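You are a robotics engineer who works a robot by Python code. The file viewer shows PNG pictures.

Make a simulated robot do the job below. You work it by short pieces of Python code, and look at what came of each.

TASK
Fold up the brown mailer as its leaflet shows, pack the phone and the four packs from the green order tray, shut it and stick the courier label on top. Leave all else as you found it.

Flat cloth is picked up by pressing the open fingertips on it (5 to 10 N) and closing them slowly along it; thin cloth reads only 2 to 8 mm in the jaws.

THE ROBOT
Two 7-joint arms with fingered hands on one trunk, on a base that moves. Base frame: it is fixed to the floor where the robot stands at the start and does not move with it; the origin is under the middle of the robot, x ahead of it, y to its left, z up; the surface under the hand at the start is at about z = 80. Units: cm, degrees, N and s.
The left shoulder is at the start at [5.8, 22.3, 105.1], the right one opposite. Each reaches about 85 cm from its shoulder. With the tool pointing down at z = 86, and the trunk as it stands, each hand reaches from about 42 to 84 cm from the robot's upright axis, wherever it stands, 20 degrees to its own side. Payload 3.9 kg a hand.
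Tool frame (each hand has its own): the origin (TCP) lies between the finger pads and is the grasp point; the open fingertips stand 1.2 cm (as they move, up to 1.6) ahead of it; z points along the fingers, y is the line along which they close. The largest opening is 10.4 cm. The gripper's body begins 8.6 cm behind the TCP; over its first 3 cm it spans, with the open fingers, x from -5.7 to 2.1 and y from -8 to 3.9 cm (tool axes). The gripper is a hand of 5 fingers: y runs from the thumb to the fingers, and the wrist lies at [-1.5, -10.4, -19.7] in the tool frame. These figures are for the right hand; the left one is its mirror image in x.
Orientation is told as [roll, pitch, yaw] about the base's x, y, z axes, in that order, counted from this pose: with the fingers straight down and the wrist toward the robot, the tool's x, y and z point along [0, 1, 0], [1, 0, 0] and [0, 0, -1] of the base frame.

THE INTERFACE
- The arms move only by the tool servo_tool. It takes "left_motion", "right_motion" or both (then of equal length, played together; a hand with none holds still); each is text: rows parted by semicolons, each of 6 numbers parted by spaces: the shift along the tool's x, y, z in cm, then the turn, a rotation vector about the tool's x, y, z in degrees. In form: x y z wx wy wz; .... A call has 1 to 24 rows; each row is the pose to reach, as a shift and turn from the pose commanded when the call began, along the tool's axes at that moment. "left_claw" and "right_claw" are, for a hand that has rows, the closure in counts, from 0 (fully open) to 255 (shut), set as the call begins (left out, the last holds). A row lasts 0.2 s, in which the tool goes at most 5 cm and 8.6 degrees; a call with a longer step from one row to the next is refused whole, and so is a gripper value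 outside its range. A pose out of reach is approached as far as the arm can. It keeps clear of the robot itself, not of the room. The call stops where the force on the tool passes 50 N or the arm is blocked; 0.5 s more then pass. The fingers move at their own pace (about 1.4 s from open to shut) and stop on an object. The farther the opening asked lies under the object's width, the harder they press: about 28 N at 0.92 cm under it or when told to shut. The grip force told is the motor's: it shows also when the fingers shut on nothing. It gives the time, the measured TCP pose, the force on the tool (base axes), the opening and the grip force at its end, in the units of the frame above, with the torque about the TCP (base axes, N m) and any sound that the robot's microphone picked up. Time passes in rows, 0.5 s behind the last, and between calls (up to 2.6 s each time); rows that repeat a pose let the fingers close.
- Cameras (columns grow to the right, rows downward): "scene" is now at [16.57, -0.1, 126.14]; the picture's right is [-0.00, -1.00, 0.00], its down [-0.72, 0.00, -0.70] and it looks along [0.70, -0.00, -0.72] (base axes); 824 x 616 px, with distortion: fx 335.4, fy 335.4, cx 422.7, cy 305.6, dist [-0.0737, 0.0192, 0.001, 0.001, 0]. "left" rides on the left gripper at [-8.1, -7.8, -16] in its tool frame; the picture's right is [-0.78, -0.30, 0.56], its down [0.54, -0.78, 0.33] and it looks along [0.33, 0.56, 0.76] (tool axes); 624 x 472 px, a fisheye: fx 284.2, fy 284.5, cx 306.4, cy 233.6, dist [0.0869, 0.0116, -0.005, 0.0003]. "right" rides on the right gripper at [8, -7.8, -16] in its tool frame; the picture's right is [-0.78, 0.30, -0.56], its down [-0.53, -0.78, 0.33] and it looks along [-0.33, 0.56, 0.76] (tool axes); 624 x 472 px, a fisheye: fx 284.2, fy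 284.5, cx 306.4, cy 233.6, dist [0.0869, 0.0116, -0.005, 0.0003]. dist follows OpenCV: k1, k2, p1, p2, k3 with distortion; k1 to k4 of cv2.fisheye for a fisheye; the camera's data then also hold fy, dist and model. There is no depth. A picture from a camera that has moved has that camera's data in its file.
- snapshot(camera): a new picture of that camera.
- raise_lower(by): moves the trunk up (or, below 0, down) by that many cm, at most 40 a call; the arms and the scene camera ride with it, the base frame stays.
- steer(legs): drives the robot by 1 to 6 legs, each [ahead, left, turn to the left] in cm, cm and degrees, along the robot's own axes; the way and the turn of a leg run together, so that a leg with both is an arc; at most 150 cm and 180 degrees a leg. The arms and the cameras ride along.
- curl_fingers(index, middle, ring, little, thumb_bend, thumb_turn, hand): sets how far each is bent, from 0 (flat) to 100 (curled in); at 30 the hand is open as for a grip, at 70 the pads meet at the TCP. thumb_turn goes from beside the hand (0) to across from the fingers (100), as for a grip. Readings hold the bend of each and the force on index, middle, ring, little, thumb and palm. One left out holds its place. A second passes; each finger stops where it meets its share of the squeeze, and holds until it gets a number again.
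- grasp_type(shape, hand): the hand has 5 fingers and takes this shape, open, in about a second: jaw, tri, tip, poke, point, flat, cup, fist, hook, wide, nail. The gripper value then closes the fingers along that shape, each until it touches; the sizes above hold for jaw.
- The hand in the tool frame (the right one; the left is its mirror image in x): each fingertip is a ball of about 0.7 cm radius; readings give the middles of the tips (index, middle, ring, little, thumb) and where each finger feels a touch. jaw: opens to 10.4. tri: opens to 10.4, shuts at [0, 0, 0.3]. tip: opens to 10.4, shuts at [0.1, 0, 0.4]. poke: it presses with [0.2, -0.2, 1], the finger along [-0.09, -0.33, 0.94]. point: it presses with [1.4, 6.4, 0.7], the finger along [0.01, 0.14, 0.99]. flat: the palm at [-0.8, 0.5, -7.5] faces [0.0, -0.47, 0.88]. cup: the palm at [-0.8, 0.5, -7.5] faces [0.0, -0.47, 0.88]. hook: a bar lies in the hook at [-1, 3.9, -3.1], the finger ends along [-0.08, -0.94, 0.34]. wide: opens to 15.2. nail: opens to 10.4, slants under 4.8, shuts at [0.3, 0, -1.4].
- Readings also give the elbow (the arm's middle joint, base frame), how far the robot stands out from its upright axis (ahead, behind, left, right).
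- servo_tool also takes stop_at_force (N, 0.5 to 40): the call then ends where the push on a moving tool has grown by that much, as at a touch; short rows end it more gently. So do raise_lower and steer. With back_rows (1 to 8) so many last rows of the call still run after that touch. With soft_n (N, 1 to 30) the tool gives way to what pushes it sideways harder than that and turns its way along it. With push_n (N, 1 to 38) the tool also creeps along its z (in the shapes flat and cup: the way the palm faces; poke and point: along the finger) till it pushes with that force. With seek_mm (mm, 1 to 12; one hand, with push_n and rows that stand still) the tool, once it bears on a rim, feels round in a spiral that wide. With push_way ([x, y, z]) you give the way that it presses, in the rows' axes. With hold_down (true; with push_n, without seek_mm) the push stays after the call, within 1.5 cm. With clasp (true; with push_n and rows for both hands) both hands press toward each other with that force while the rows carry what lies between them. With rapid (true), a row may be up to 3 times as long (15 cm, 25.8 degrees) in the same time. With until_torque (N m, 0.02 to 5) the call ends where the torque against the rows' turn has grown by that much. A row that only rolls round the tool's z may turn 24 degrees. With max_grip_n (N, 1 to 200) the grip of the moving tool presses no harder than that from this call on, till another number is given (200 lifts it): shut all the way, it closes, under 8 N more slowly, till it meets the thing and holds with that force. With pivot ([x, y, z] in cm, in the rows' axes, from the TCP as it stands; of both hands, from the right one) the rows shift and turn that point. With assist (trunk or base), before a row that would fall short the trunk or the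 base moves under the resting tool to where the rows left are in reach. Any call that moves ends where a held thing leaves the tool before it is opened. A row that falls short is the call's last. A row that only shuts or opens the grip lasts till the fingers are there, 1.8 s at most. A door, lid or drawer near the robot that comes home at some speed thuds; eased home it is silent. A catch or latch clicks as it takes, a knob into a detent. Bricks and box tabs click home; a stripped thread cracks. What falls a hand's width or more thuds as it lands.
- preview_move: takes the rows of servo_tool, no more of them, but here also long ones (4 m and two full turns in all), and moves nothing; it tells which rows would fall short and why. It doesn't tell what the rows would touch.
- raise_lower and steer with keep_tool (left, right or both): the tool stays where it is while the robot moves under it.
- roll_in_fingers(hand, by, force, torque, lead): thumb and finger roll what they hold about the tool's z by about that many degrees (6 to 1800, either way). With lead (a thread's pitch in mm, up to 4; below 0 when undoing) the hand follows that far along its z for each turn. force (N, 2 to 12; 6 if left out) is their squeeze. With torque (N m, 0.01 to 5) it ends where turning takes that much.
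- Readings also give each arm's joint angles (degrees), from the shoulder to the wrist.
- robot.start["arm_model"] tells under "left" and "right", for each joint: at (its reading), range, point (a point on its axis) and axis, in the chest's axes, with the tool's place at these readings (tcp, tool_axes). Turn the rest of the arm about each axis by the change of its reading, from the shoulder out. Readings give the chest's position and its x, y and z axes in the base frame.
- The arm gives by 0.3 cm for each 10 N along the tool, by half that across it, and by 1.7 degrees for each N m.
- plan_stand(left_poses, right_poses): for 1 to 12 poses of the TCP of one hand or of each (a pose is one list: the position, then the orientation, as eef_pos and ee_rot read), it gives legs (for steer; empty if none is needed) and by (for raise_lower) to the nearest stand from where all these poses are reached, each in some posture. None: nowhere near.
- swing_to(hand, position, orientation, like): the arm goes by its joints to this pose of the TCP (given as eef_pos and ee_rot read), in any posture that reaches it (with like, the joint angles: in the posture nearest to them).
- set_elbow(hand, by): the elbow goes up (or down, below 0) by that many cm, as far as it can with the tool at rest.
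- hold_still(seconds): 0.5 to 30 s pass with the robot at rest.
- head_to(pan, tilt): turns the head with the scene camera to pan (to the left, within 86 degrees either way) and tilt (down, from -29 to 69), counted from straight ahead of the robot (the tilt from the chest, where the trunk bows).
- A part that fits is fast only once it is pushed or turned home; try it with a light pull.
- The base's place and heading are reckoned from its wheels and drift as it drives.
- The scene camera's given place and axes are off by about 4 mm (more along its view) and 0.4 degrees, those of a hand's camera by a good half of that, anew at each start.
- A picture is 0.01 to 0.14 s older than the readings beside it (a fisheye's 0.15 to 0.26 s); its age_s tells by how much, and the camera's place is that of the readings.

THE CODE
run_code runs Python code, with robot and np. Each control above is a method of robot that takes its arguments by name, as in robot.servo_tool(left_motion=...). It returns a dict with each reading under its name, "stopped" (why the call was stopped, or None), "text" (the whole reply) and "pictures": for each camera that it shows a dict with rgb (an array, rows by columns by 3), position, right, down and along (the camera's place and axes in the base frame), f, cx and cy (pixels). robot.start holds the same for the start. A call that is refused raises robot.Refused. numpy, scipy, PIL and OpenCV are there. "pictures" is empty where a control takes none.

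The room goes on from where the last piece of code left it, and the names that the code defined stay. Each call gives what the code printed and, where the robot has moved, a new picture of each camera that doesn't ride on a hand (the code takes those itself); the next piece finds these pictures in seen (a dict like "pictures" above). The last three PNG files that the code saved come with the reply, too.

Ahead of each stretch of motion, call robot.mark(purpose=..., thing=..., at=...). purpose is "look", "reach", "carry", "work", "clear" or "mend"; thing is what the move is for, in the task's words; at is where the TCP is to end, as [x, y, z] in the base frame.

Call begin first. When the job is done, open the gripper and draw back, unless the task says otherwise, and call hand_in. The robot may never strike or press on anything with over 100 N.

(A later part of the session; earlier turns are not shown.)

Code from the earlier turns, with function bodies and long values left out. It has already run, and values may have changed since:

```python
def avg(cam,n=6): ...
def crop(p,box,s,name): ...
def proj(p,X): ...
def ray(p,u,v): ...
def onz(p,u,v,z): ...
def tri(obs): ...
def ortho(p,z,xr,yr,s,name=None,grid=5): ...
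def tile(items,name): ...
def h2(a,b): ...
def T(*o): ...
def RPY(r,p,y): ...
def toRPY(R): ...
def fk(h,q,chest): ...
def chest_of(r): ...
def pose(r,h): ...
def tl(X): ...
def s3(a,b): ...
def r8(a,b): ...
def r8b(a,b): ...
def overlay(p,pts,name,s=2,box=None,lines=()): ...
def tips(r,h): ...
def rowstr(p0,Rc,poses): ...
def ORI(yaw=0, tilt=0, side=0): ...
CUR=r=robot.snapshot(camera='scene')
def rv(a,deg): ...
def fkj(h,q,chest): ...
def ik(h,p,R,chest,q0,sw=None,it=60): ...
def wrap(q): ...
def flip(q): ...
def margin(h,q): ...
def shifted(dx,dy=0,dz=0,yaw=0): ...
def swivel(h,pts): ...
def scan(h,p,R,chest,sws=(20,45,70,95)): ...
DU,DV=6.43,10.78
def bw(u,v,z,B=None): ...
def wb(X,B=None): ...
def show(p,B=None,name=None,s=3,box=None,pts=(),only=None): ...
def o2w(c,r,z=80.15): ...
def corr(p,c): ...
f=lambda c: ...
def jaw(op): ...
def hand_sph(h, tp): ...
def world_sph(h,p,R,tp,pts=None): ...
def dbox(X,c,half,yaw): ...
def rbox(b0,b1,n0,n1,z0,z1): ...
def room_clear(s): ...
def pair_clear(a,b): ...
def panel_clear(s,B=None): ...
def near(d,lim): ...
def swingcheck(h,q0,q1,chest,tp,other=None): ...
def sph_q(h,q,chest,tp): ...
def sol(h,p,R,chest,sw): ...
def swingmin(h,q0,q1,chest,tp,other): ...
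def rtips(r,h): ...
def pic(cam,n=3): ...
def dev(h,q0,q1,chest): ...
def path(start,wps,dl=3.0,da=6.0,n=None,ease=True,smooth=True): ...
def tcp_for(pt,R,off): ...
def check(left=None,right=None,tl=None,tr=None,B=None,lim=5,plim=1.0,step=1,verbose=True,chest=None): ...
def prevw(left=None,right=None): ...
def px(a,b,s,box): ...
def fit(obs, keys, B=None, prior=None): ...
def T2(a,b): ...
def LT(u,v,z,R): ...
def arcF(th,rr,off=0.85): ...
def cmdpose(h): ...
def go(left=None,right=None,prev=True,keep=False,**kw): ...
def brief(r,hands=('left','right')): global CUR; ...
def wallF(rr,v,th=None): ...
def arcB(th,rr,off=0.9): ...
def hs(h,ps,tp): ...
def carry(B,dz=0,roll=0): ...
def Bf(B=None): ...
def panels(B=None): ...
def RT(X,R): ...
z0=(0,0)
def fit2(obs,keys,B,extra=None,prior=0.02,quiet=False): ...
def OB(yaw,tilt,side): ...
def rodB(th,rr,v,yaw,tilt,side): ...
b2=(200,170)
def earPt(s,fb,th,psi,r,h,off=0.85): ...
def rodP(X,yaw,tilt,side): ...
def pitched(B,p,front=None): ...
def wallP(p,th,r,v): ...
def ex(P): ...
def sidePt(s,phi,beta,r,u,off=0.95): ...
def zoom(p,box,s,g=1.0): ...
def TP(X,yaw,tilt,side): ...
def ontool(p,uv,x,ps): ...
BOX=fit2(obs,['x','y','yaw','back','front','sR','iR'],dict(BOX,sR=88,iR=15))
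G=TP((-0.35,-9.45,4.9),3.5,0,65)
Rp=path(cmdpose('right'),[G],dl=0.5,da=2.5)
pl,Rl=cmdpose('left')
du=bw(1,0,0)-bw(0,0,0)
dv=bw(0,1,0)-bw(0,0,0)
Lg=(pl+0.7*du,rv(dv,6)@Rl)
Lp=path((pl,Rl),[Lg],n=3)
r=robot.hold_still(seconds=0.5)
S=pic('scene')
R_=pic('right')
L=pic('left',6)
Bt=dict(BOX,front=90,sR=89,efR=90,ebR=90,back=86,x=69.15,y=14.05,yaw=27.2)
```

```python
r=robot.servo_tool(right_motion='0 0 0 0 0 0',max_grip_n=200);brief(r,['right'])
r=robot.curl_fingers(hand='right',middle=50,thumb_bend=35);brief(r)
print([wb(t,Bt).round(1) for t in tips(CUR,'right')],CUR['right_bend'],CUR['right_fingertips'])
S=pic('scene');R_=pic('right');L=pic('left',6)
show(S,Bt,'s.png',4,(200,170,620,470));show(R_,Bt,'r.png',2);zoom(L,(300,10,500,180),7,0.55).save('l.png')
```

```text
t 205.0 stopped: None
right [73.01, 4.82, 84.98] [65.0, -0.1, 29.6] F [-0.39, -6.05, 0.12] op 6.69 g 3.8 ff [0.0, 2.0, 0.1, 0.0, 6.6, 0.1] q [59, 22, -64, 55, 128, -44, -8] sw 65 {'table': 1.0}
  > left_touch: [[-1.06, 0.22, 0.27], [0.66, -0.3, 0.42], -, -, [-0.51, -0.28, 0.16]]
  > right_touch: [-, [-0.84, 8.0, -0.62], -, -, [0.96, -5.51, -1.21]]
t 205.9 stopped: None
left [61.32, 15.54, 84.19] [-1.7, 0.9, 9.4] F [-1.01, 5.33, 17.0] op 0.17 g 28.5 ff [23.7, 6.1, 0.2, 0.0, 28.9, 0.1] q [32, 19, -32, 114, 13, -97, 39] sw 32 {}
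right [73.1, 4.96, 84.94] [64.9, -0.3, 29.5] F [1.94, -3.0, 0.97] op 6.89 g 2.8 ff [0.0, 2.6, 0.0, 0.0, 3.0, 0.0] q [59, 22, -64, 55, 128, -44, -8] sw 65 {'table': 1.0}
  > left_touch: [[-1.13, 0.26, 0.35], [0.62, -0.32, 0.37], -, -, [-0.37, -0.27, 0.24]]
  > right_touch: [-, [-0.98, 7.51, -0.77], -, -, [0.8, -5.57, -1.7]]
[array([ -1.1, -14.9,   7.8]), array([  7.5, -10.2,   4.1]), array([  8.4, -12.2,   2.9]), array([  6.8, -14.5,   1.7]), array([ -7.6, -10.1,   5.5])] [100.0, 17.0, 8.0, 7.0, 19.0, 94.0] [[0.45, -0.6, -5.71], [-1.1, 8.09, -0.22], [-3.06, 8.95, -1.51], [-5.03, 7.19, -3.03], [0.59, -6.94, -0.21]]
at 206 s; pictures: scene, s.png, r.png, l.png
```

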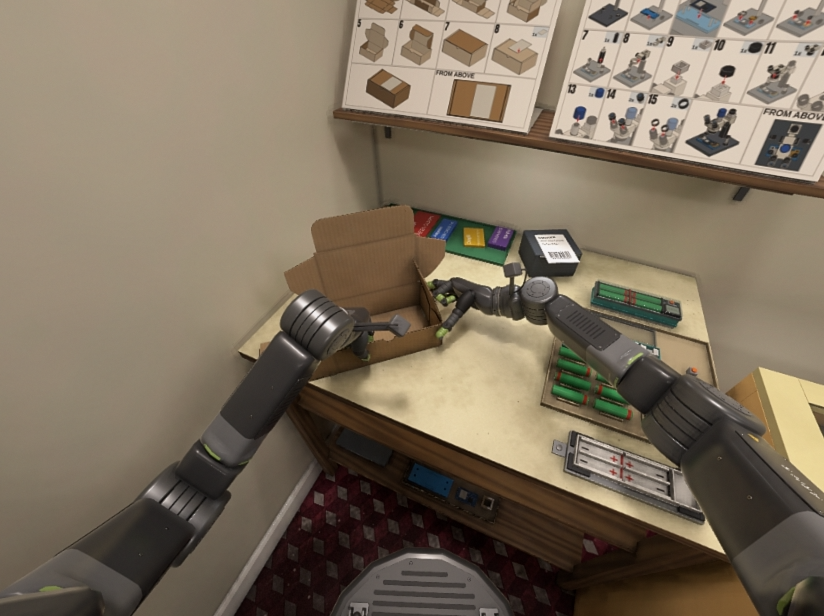

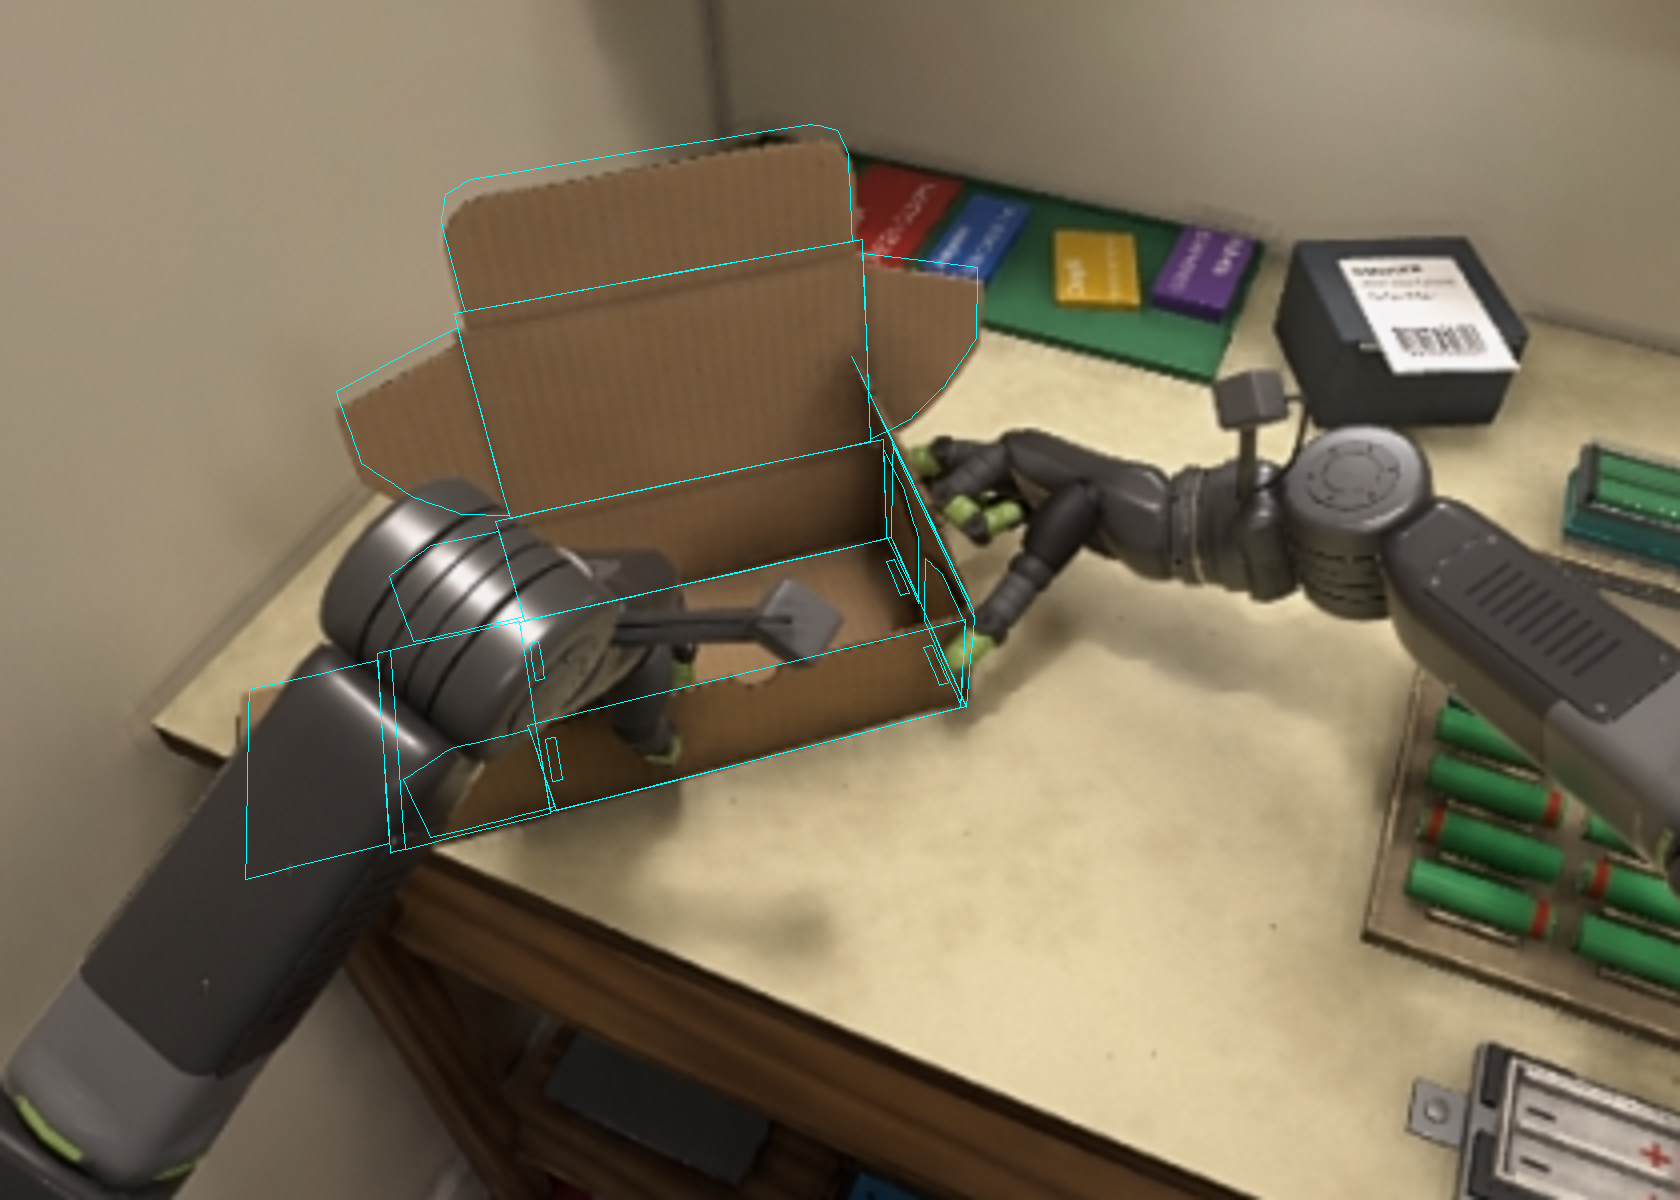

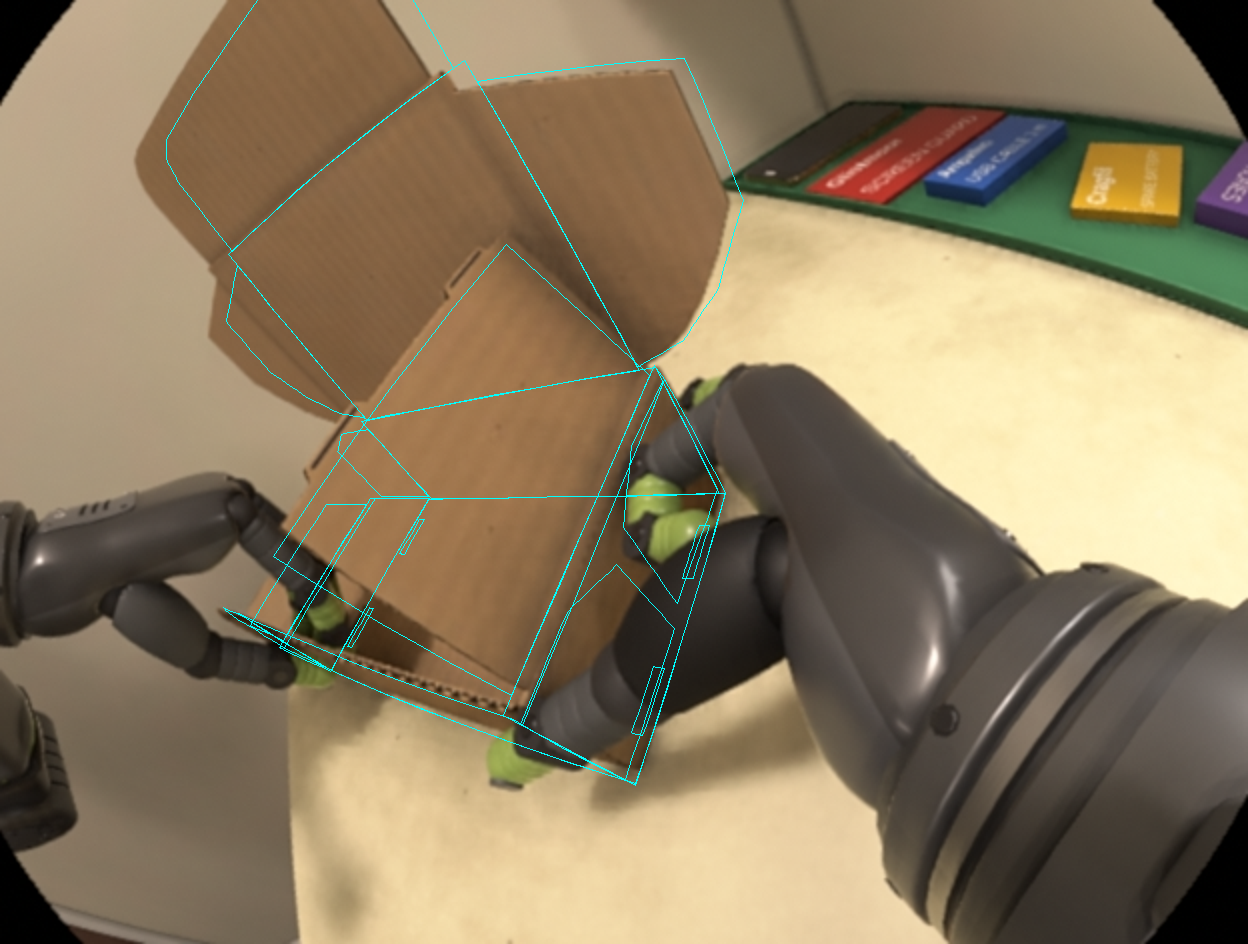

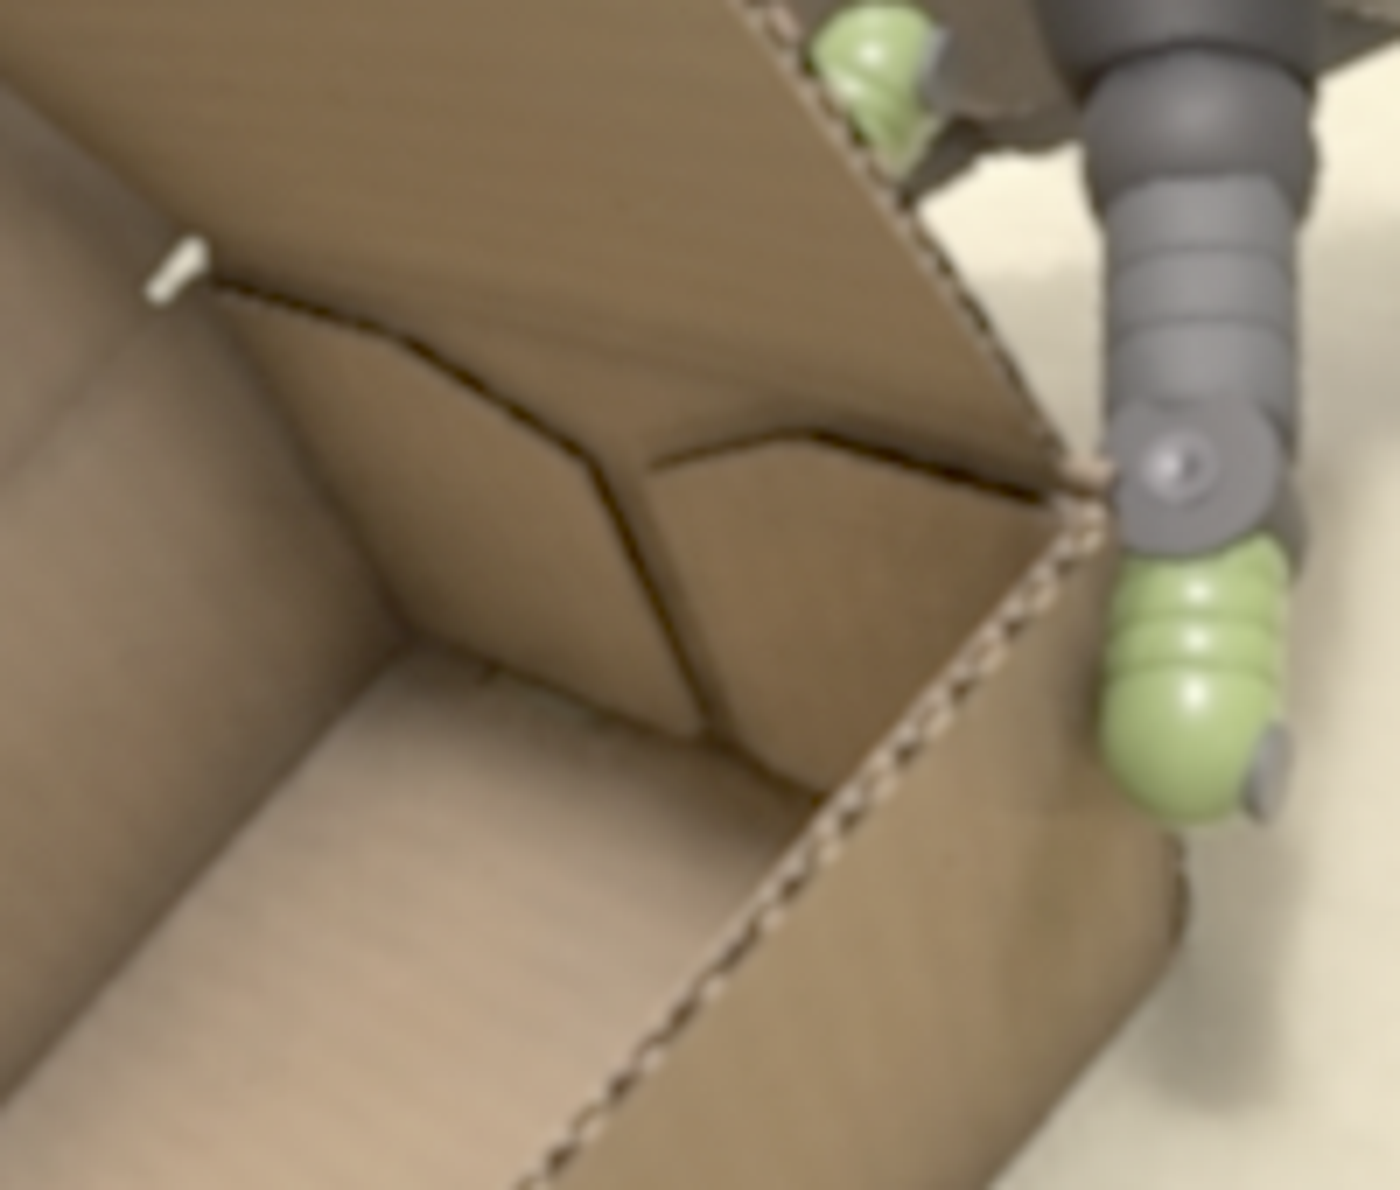

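```python
r=robot.hold_still(seconds=1.0);brief(r);print(CUR['right_bend'],CUR['right_fingertips'])
print([l for l in r['text'].split('\n') if l.startswith('right')])
```

```text
t 206.9 stopped: None
left [61.3, 15.52, 84.19] [-1.7, 0.9, 9.4] F [-2.07, 4.58, 17.01] op 0.17 g 28.2 ff [23.7, 6.4, 0.1, 0.0, 28.7, 0.1] q [32, 19, -32, 114, 13, -97, 39] sw 32 {}
right [72.93, 5.02, 84.91] [64.9, -0.3, 29.4] F [2.63, -1.23, 0.53] op 6.94 g 3.8 ff [0.0, 3.4, 0.1, 0.1, 3.8, 0.0] q [59, 22, -64, 56, 128, -43, -8] sw 65 {'table': 1.0}
  > left_touch: [[-1.1, 0.19, 0.26], [0.55, -0.35, 0.46], -, -, [-0.32, -0.37, 0.25]]
  > right_touch: [-, [-0.96, 7.55, -0.87], -, -, [0.95, -5.51, -1.83]]
[100.0, 17.0, 8.0, 7.0, 27.0, 91.0] [[0.45, -0.6, -5.71], [-1.1, 8.09, -0.22], [-3.06, 8.95, -1.51], [-5.03, 7.19, -3.03], [0.81, -6.87, -0.25]]
['right_eef_pos: [72.93, 5.02, 84.91]', 'right_ee_rot: [64.9, -0.3, 29.4]', 'right_contact_force: [1.7, -2.5, 0.1]', 'right_mean force: [2.63, -1.23, 0.53]', 'right_wrist_torque: [0.1, -0.08, 0.06]', 'right_opening: 6.94', 'right_grip_force: 3.8', 'right_shape: fingers', 'right_bend: [100.0, 17.0, 8.0, 7.0, 27.0, 91.0]', 'right_finger forces: [0.0, 3.4, 0.1, 0.1, 3.8, 0.0]', 'right_fingertips: [[0.45, -0.6, -5.71], [-1.1, 8.09, -0.22], [-3.06, 8.95, -1.51], [-5.03, 7.19, -3.03], [0.81, -6.87, -0.25]]', 'right_touch: [-, [-0.96, 7.55, -0.87], -, -, [0.95, -5.51, -1.83]]', 'right_joint angles: [58.7, 22.3, -63.7, 55.6, 128.3, -43.3, -8.2]', 'right_elbow: [48.05, -32.58, 97.79]']
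at 207 s; pictures: scene
```

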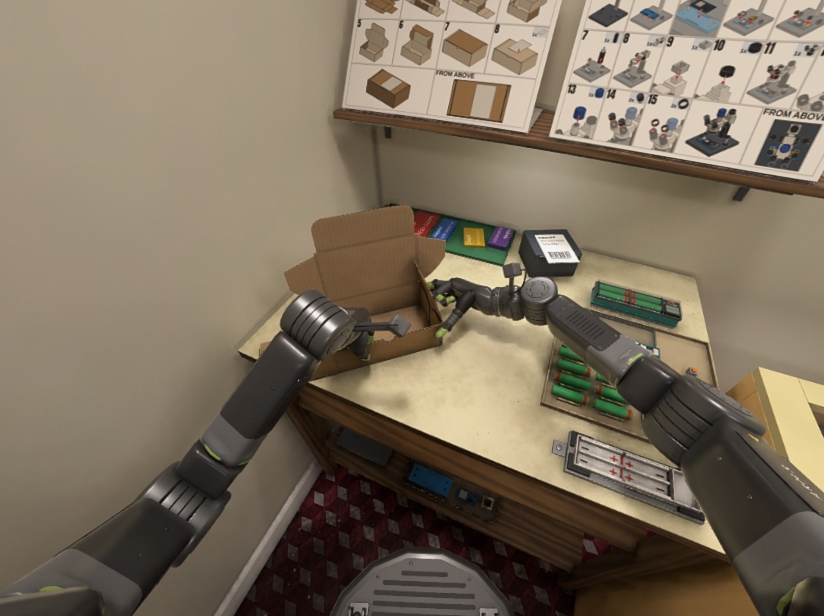

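```python
r=robot.curl_fingers(hand='right',middle=65,thumb_bend=62);brief(r);print(CUR['right_bend'],CUR['right_fingertips'])
S=pic('scene');R_=pic('right');L=pic('left',6)
show(R_,dict(Bt,back=90),'r.png',2);zoom(L,(300,10,500,180),7,0.55).save('l.png')
```

```text
t 207.9 stopped: None
left [61.39, 15.58, 84.19] [-1.7, 0.9, 9.4] F [-0.7, 5.41, 16.97] op 0.17 g 28.1 ff [24.2, 6.2, 0.4, 0.1, 28.3, 0.0] q [32, 19, -32, 114, 13, -97, 39] sw 32 {}
right [72.96, 4.96, 84.88] [64.8, -0.8, 29.6] F [2.36, -1.64, -0.45] op 6.58 g 10.1 ff [0.0, 9.7, 0.0, 0.0, 9.3, 0.1] q [58, 22, -63, 55, 128, -43, -9] sw 65 {'table': 1.0}
  > left_touch: [[-1.09, 0.32, 0.28], [0.71, -0.3, 0.33], [2.45, -0.97, -0.21], -, [-0.36, -0.29, 0.22]]
  > right_touch: [-, [-1.15, 7.38, -0.76], -, -, [1.18, -5.64, -1.5]]
[100.0, 19.0, 8.0, 7.0, 2.0, 94.0] [[0.45, -0.6, -5.71], [-1.12, 7.91, -0.17], [-3.06, 8.95, -1.51], [-5.03, 7.19, -3.03], [1.34, -6.34, -0.1]]
at 208 s; pictures: scene, r.png, l.png
```

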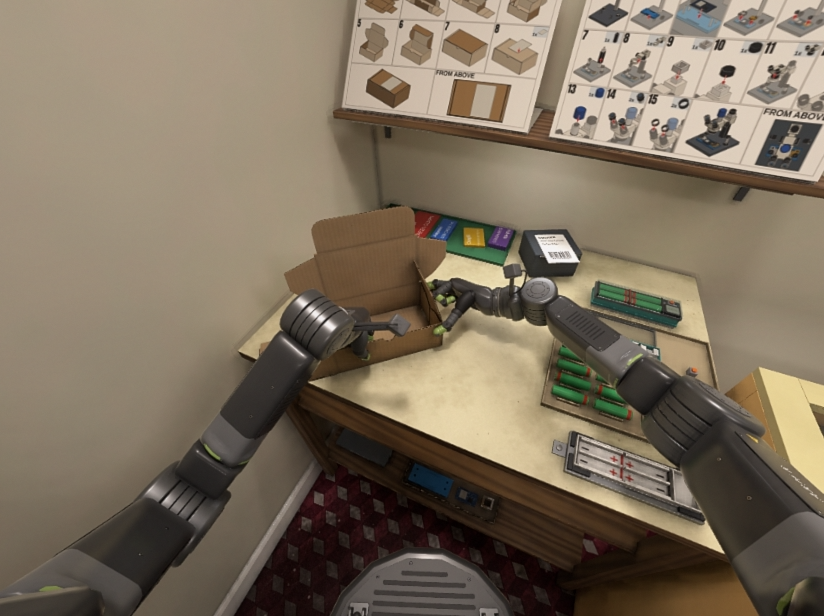

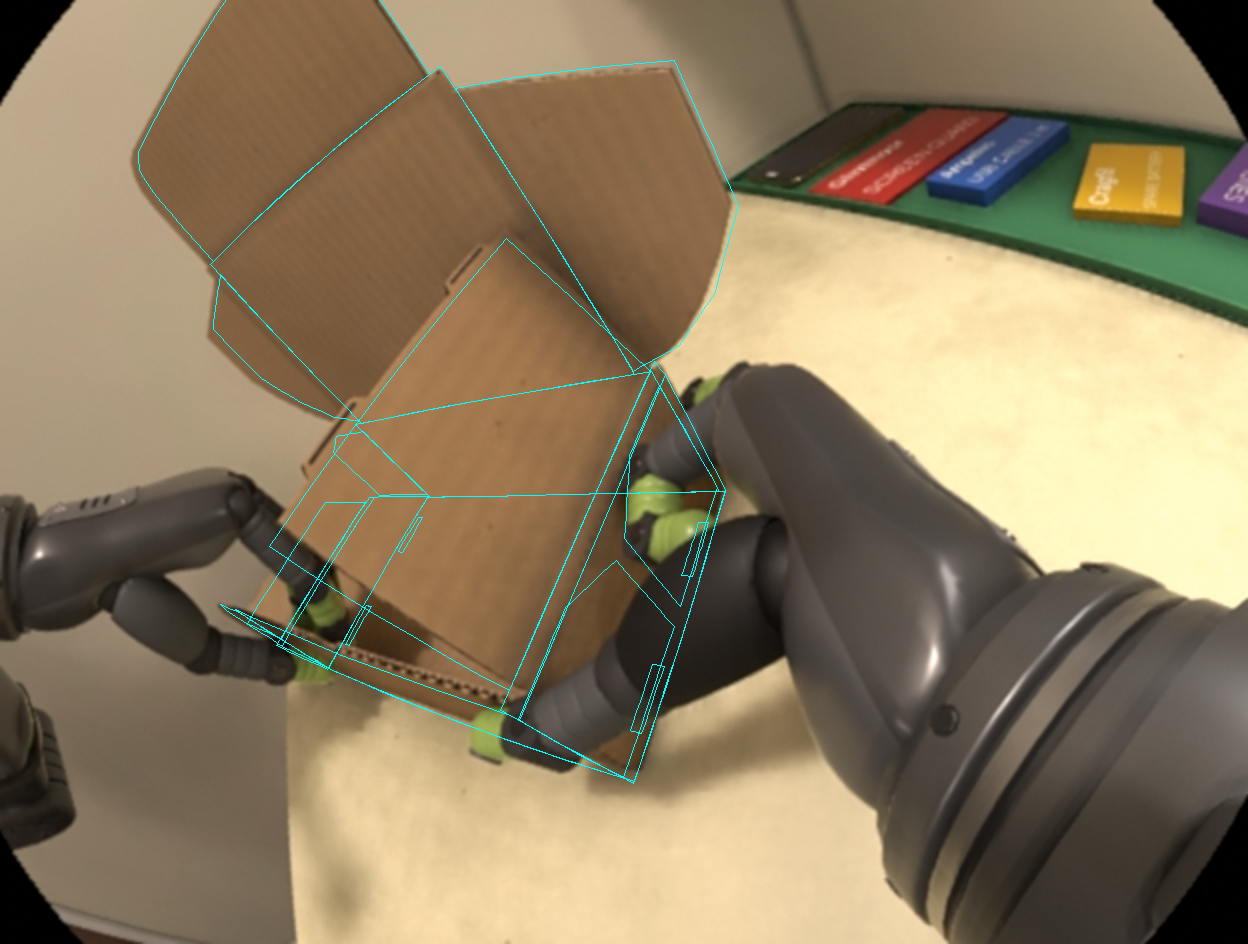

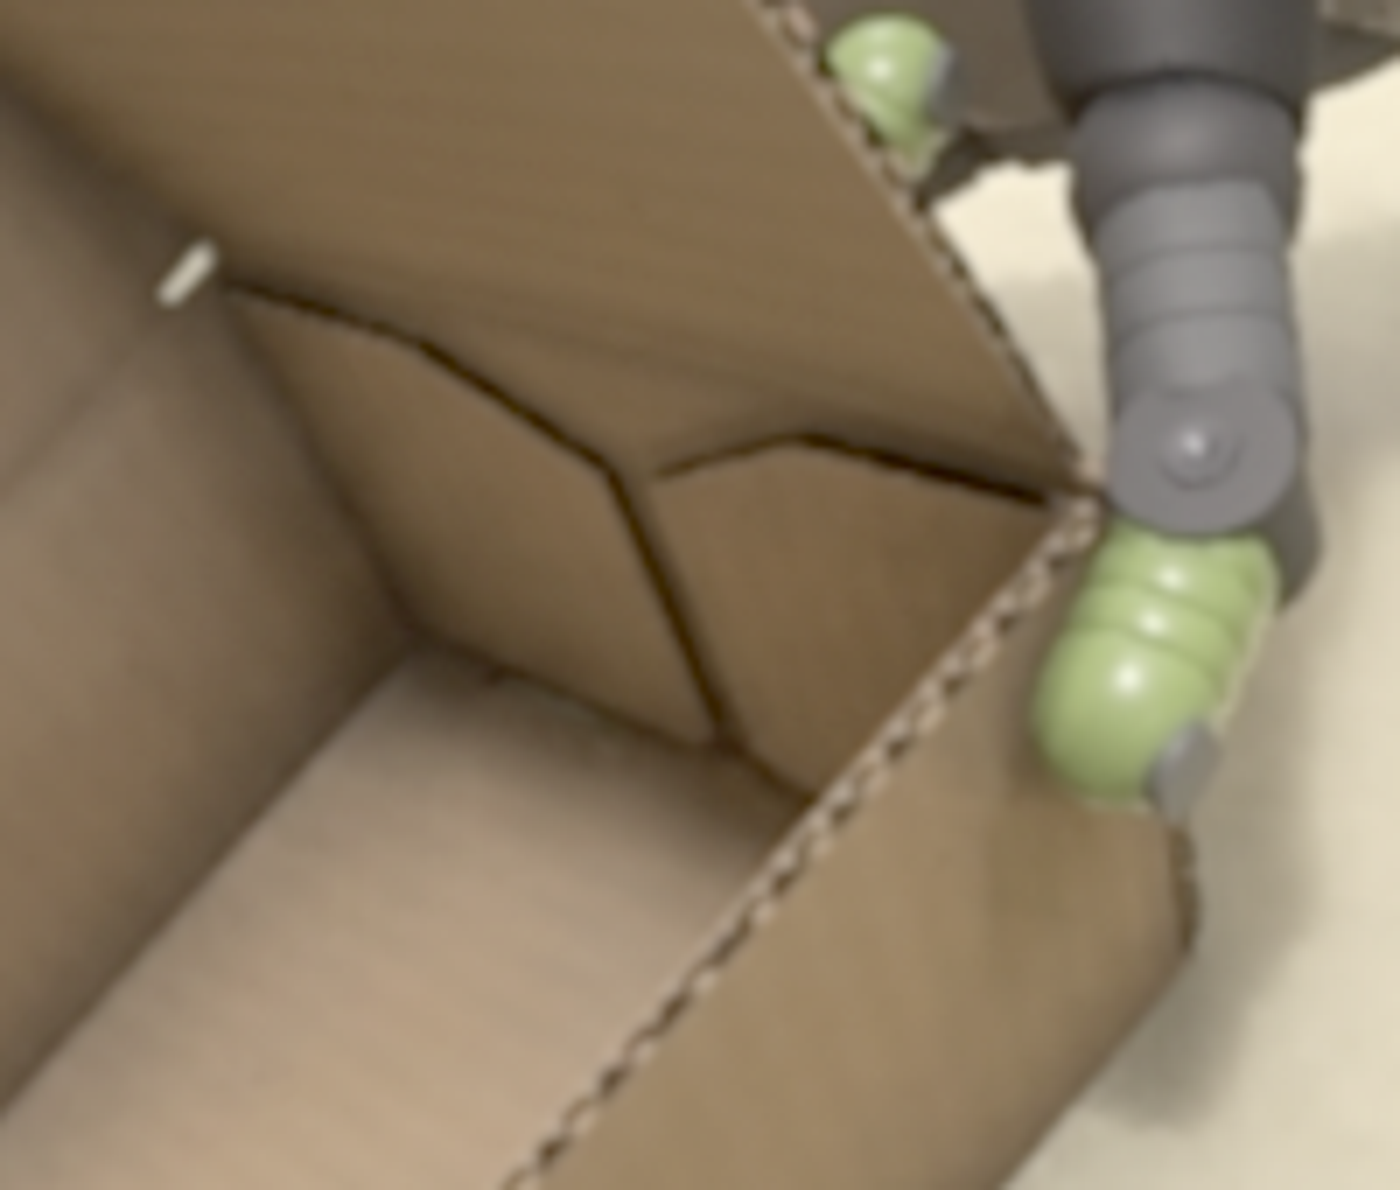

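```python
show(S,dict(Bt,back=90),'s.png',4,(200,170,620,470))
Lz=lambda a,b:px(a,b,7,(300,10))
obs=[(R_,px(672,67,2,z0),'wingR',4),(R_,px(733,200,2,z0),'wingR',3),(R_,px(208,335,2,z0),'wingL',4),(R_,px(507,233,2,z0),'iR',2),(R_,px(282,526,2,z0),'iR',3),(R_,px(630,765,2,z0),'sR',0),
(L,Lz(415,630),'back',0),(L,Lz(610,472),'ebR',2),(L,Lz(420,348),'ebR',3),(L,Lz(657,475),'efR',2),(L,Lz(795,437),'efR',3),(L,Lz(1192,940),'base',0),(L,Lz(1085,510),'front',3),(S,px(337,411,4,b2),'wingL',4),(S,px(983,283,4,b2),'wingR',4),(S,px(246,692,4,b2),'iL',2)]
BOX=fit2(obs,['x','y','yaw','back','lid','front','sR','iR','efR','ebR'],dict(Bt,back=90))
def inner_angle(sph,s=-1,phi=90):
    # least fold that keeps the inner wall clear of the spheres (2-D, box frame); returns angle, lever, sphere
    X=np.array([np.r_[wb(q[:3]),q[3]] for q in sph]);X=X[np.abs(X[:,0])<6.4]
    idx=[i for i,q in enumerate(sph) if abs(wb(q[:3])[0])<6.4]
    P2=np.c_[DV-s*X[:,1],X[:,2]-7.15];best=(0,0,-1)
    for be in np.arange(186,0,-1.):
        b1=np.radians(min(be,95));o=0.72*np.array([np.sin(b1),np.cos(b1)]);d=np.array([np.sin(np.radians(be)),np.cos(np.radians(be))])
        t=np.clip((P2-o)@d,0,6.8);dist=np.linalg.norm(P2-o-t[:,None]*d,axis=1)-X[:,3]-0.09
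        if dist.min()<0: k=dist.argmin();return be,round(t[k],1),idx[k]
    return best
T2=jaw(2.0)
def LI(X,yaw,tilt,side,tp=T2,k=0):
    R=OB(yaw,tilt,side);return (tcp_for(bw(*X),R,tp[k]*[-1,1,1]),R)
for X,yaw,tilt,side in [((0.5,-12.5,16.8),-20,20,0),((0.5,-12.3,14.0),-20,20,0),((0.5,-10.3,13.0),-20,18,0),((0.5,-8.3,11.3),-20,16,0),((0.5,-6.8,9.2),-20,13,-2),((0.5,-6.0,7.0),-20,10,-5),((0.5,-6.3,5.0),-20,8,-8),((0.5,-7.5,3.4),-20,6,-12),((0.5,-9.2,2.6),-20,5,-15)]:
    ps=LI(X,yaw,tilt,side);a=inner_angle(hs('left',ps,T2));print(X,a,end=' ');check(left=[ps],tl=T2,B=dict(BOX,iR=max(a[0],17)),lim=3,plim=0.8)
```

```text
{'x': 69.4, 'y': 14.19, 'yaw': 28.17, 'back': 93.28, 'lid': -3.09, 'front': 87.75, 'sR': 90.26, 'iR': 18.0, 'efR': 88.91, 'ebR': 87.4} res [[-0.5, -2.4], [1.1, 3.2], [0.1, 0.1], [0.6, -0.2], [-1.2, 1.9], [5.2, 3.2], [-1.2, -0.3], [0.6, 0.4], [-1.0, -0.7], [-2.4, -1.8], [-1.3, -1.1], [-4.5, 0.7], [0.1, 0.7], [-0.8, 0.4], [-0.0, -1.0], [0.2, 0.2]]
(0.5, -12.5, 16.8) (0, 0, -1) 0  l:[73.9  3.8 96.6] {}{} pair 6.5
(0.5, -12.3, 14.0) (np.float64(18.0), np.float64(6.7), 14) 0  l:[73.9  3.9 93.8] {}{'iR': (-0.1, 14)} pair 4.3
(0.5, -10.3, 13.0) (np.float64(36.0), np.float64(6.5), 14) 0  l:[72.9  5.7 92.8] {}{'iR': (-0.2, 14)} pair 4.9
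(0.5, -8.3, 11.3) (np.float64(61.0), np.float64(4.5), 28) 0  l:[72.   7.5 91.2] {}{'iR': (-0.3, 28)} pair 5.1
(0.5, -6.8, 9.2) (np.float64(85.0), np.float64(5.1), 28) 0  l:[71.2  8.8 89.2] {}{'iR': (-0.5, 28)} pair 5.6
(0.5, -6.0, 7.0) (np.float64(104.0), np.float64(5.8), 28) 0  l:[70.9  9.5 87. ] {}{'iR': (-0.5, 28)} pair 5.6
(0.5, -6.3, 5.0) (np.float64(129.0), np.float64(4.2), 0) 0  l:[71.   9.3 85.1] {}{'iR': (-0.3, 0)} pair 5.2
(0.5, -7.5, 3.4) (np.float64(155.0), np.float64(4.4), 0) 0  l:[71.6  8.2 83.5] {'table': 2.3}{'iR': (-0.1, 0)} pair 4.2
(0.5, -9.2, 2.6) (np.float64(180.0), np.float64(2.4), 2) 0  l:[72.4  6.7 82.7] {'table': 1.4}{'ebR': (0.6, 2), 'sR': (0.7, 2), 'pR': (0.2, 4), 'iR': (-0.1, 2)} pair 2.9
at 208 s; pictures: s.png
```

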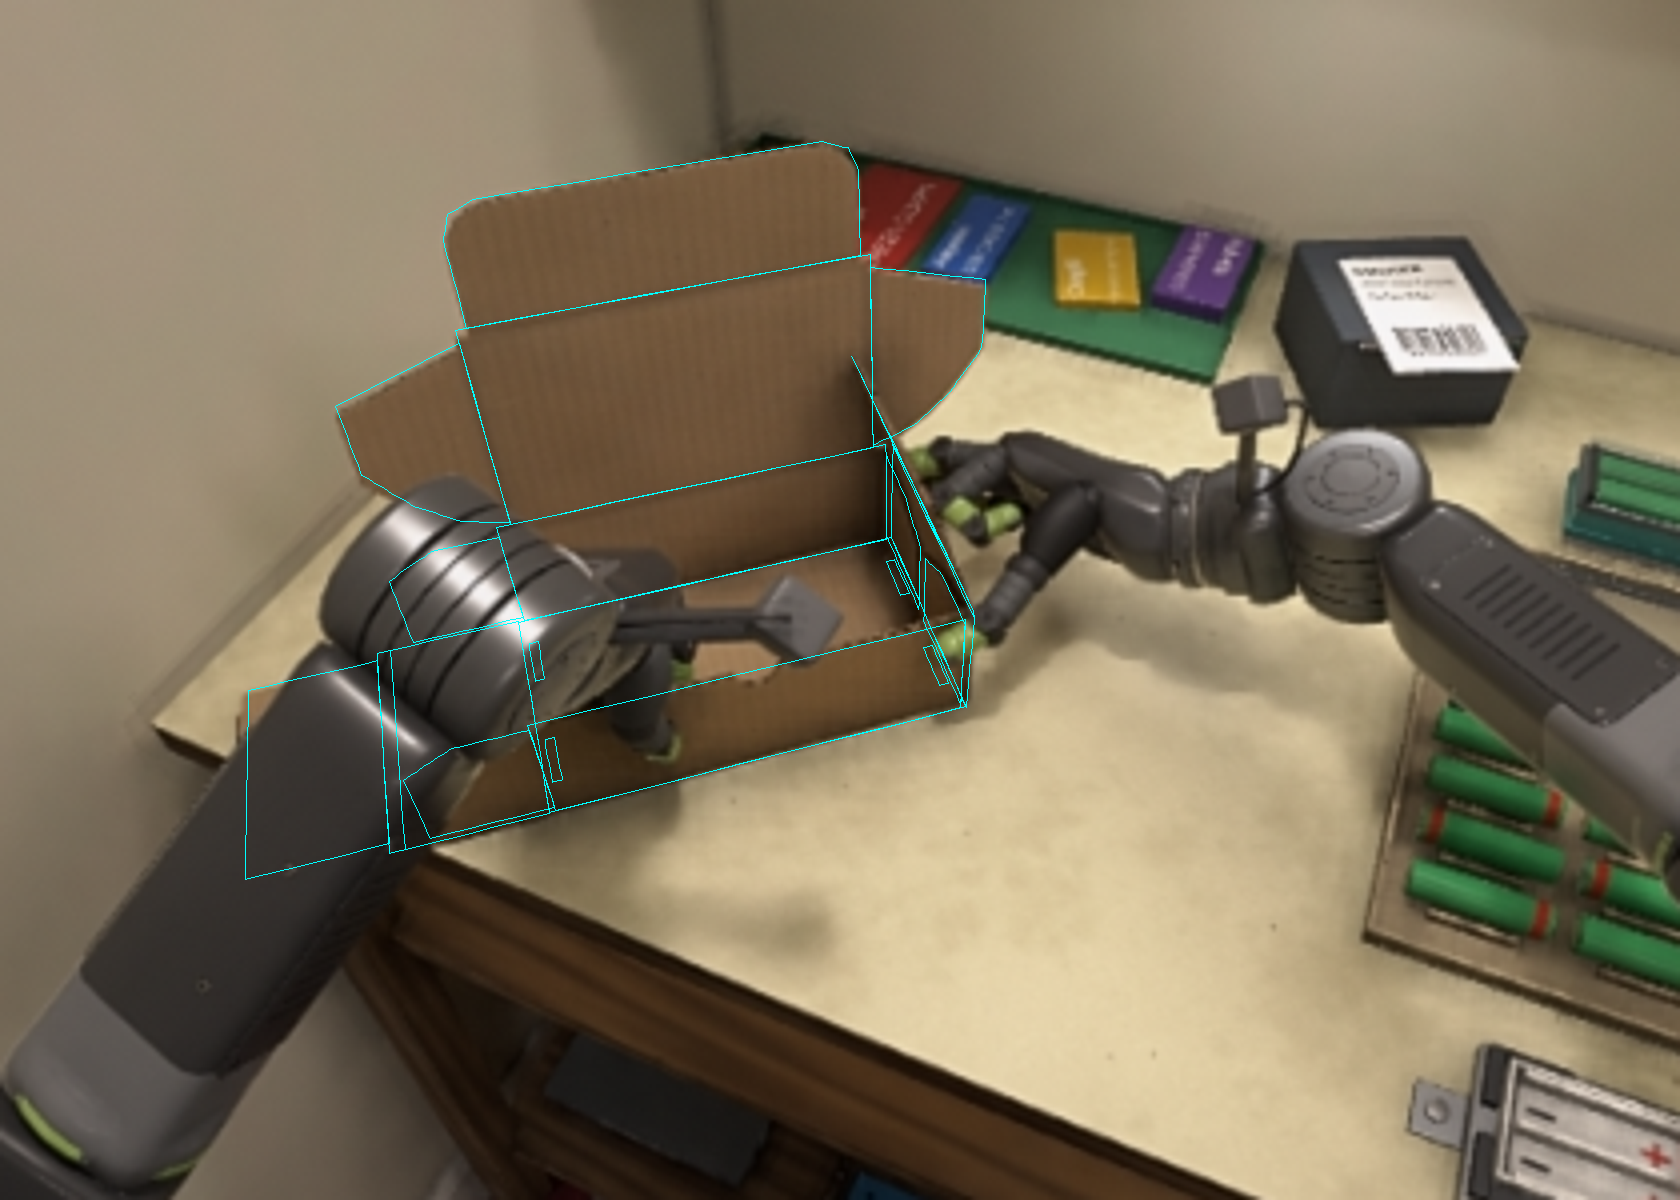

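```python
BOX.update(back=91,lid=-1,front=89,iR=18)
p0,R0l=pose(CUR,'left')
Wt=[(p0+[0,0,5.0],rv(dv,-3)@R0l),LI((-4.5,-1,14.0),-20,16,3,k=4),LI((-2.6,-7.2,16.6),-20,23,6,k=4),LI((-2,-10.9,15.4),-20,25,6,k=4),LI((-2,-10.6,12.9),-20,25,6,k=4)]
Wf=[LI((-2,-8.6,12.0),-20,23,5,k=4),LI((-2,-6.6,10.3),-20,19,3,k=4),LI((-2,-5.5,8.2),-20,15,0,k=4),LI((0.7,-6.3,6.9),-20,10,-5)]
Lp=path((p0,R0l),Wt+Wf,dl=2.2,da=4.5);print(len(Lp))
for ps in Lp:
    s=hs('left',ps,T2);a=inner_angle(s);print(wb(ps[0]+ps[1]@(T2[4]*[-1,1,1])).round(1),a,near(panel_clear(s,BOX),0.8),round(pair_clear(s,hs('right',pose(CUR,'right'),rtips(CUR,'right'))),1))
check(left=Lp,tl=T2,plim=0,lim=4,step=6);prevw(left=Lp[:24])
```

```text
22
[-8.1  5.6  5.2] (0, 0, -1) {'front': (0.7, 0)} 12.0
[-8.1  5.6  6.5] (0, 0, -1) {'front': (0.7, 28)} 12.1
[-8.1  5.6  7.7] (0, 0, -1) {} 12.3
[-8.1  5.6  8.9] (0, 0, -1) {} 12.5
[-7.9  5.2 10. ] (0, 0, -1) {} 12.5
[-7.3  4.2 11.1] (0, 0, -1) {} 12.1
[-6.4  2.6 12.1] (0, 0, -1) {} 11.6
[-5.3  0.6 13.1] (0, 0, -1) {} 11.1
[-4.4 -1.3 14.1] (0, 0, -1) {} 10.5
[-3.7 -3.2 15.3] (0, 0, -1) {} 10.3
[-3.1 -5.3 16.3] (0, 0, -1) {} 10.3
[-2.5 -7.5 16.6] (0, 0, -1) {} 9.2
[ -2.1 -10.2  16. ] (0, 0, -1) {} 7.2
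[ -2.  -10.9  14.6] (np.float64(6.0), np.float64(6.8), 29) {} 5.7
[ -2.  -10.3  12.7] (np.float64(20.0), np.float64(6.8), 14) {'iR': (-0.3, 14)} 4.5
[-2.  -8.4 11.9] (np.float64(36.0), np.float64(6.8), 14) {'iR': (-0.6, 8)} 5.0
[-2.  -7.  10.8] (np.float64(54.0), np.float64(4.5), 28) {'iR': (-0.7, 1)} 5.1
[-2.  -6.2  9.6] (np.float64(71.0), np.float64(4.4), 28) {'iR': (-0.7, 3)} 5.1
[-2.  -5.6  8.3] (np.float64(86.0), np.float64(4.6), 28) {'iR': (-0.1, 4)} 5.2
[-2.1 -5.1  7.5] (np.float64(95.0), np.float64(4.9), 28) {'iR': (0.5, 5)} 5.4
[-2.2 -4.8  6.8] (np.float64(101.0), np.float64(5.2), 28) {} 5.5
[-2.3 -4.5  6.3] (np.float64(106.0), np.float64(5.5), 28) {} 5.5
0  l:[61.4 15.6 85.5] {} pair 12.0
6  l:[64.3 13.7 92.7] {} pair 11.6
12  l:[73.9  4.4 97. ] {} pair 7.2
18  l:[71.9  8.6 89.1] {} pair 5.2
21  l:[71.2  9.3 86.9] {} pair 5.5
every row is in reach
left fingertips at the last pose, as now bent (base frame): [[71.9, 8.2, 85.7], [71.1, 9.9, 85.6], [70.3, 11.6, 85.8], [74.3, 13.9, 87.2], [70.5, 8.5, 85.6]]
at 208 s; pictures: scene
```

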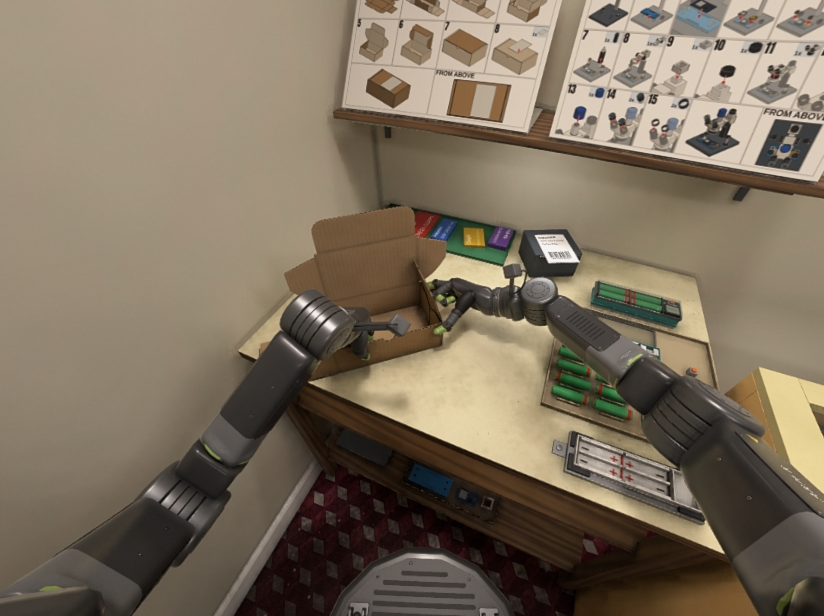

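```python
Lp=[(p0,R0l)]*3+path((p0,R0l),Wt,dl=2.4,da=5)
robot.mark(purpose='reach',thing='brown mailer (right inner wall)',at=Wt[-1][0].round(1).tolist())
r=go(left=Lp,left_claw=206);brief(r,['right']);print(CUR['left_fingertips'])
S=pic('scene');R_=pic('right');L=pic('left')
show(S,BOX,'s.png',4,(200,170,620,470));show(R_,BOX,'r.png',2);show(L,BOX,'l.png',2)
```

```text
t 211.7 stopped: None
left [74.14, 4.19, 94.13] [6.2, -24.5, 8.3] F [-1.3, 1.2, 8.2] op 1.97 g 0.0 ff [0.1, 0.1, 8.2, 0.0, 0.0, 0.0] q [54, 4, -52, 94, -10, -88, 50] sw 40 {}
  > left_touch: [-, -, [3.11, 1.63, 0.68], -, -]
  > right_touch: [-, [-0.93, 7.23, -0.76], -, -, [1.27, -5.69, -1.65]]
t 211.7 stopped: None
right [73.02, 4.84, 84.77] [64.8, -0.7, 29.4] F [2.5, -1.5, 0.2] op 6.6 g 9.9 ff [0.1, 10.2, 0.0, 0.0, 9.6, 0.1] q [58, 22, -64, 56, 128, -43, -9] sw 65 {'table': 0.9}
  > left_touch: [-, -, [3.11, 1.63, 0.68], -, -]
  > right_touch: [-, [-0.93, 7.23, -0.76], -, -, [1.27, -5.69, -1.65]]
[[-0.59, 1.67, 0.33], [1.09, 1.68, 0.49], [2.76, 1.71, 0.0], [4.24, 1.97, -1.15], [0.07, -1.79, 0.23]]
at 212 s; pictures: scene, s.png, r.png, l.png
```

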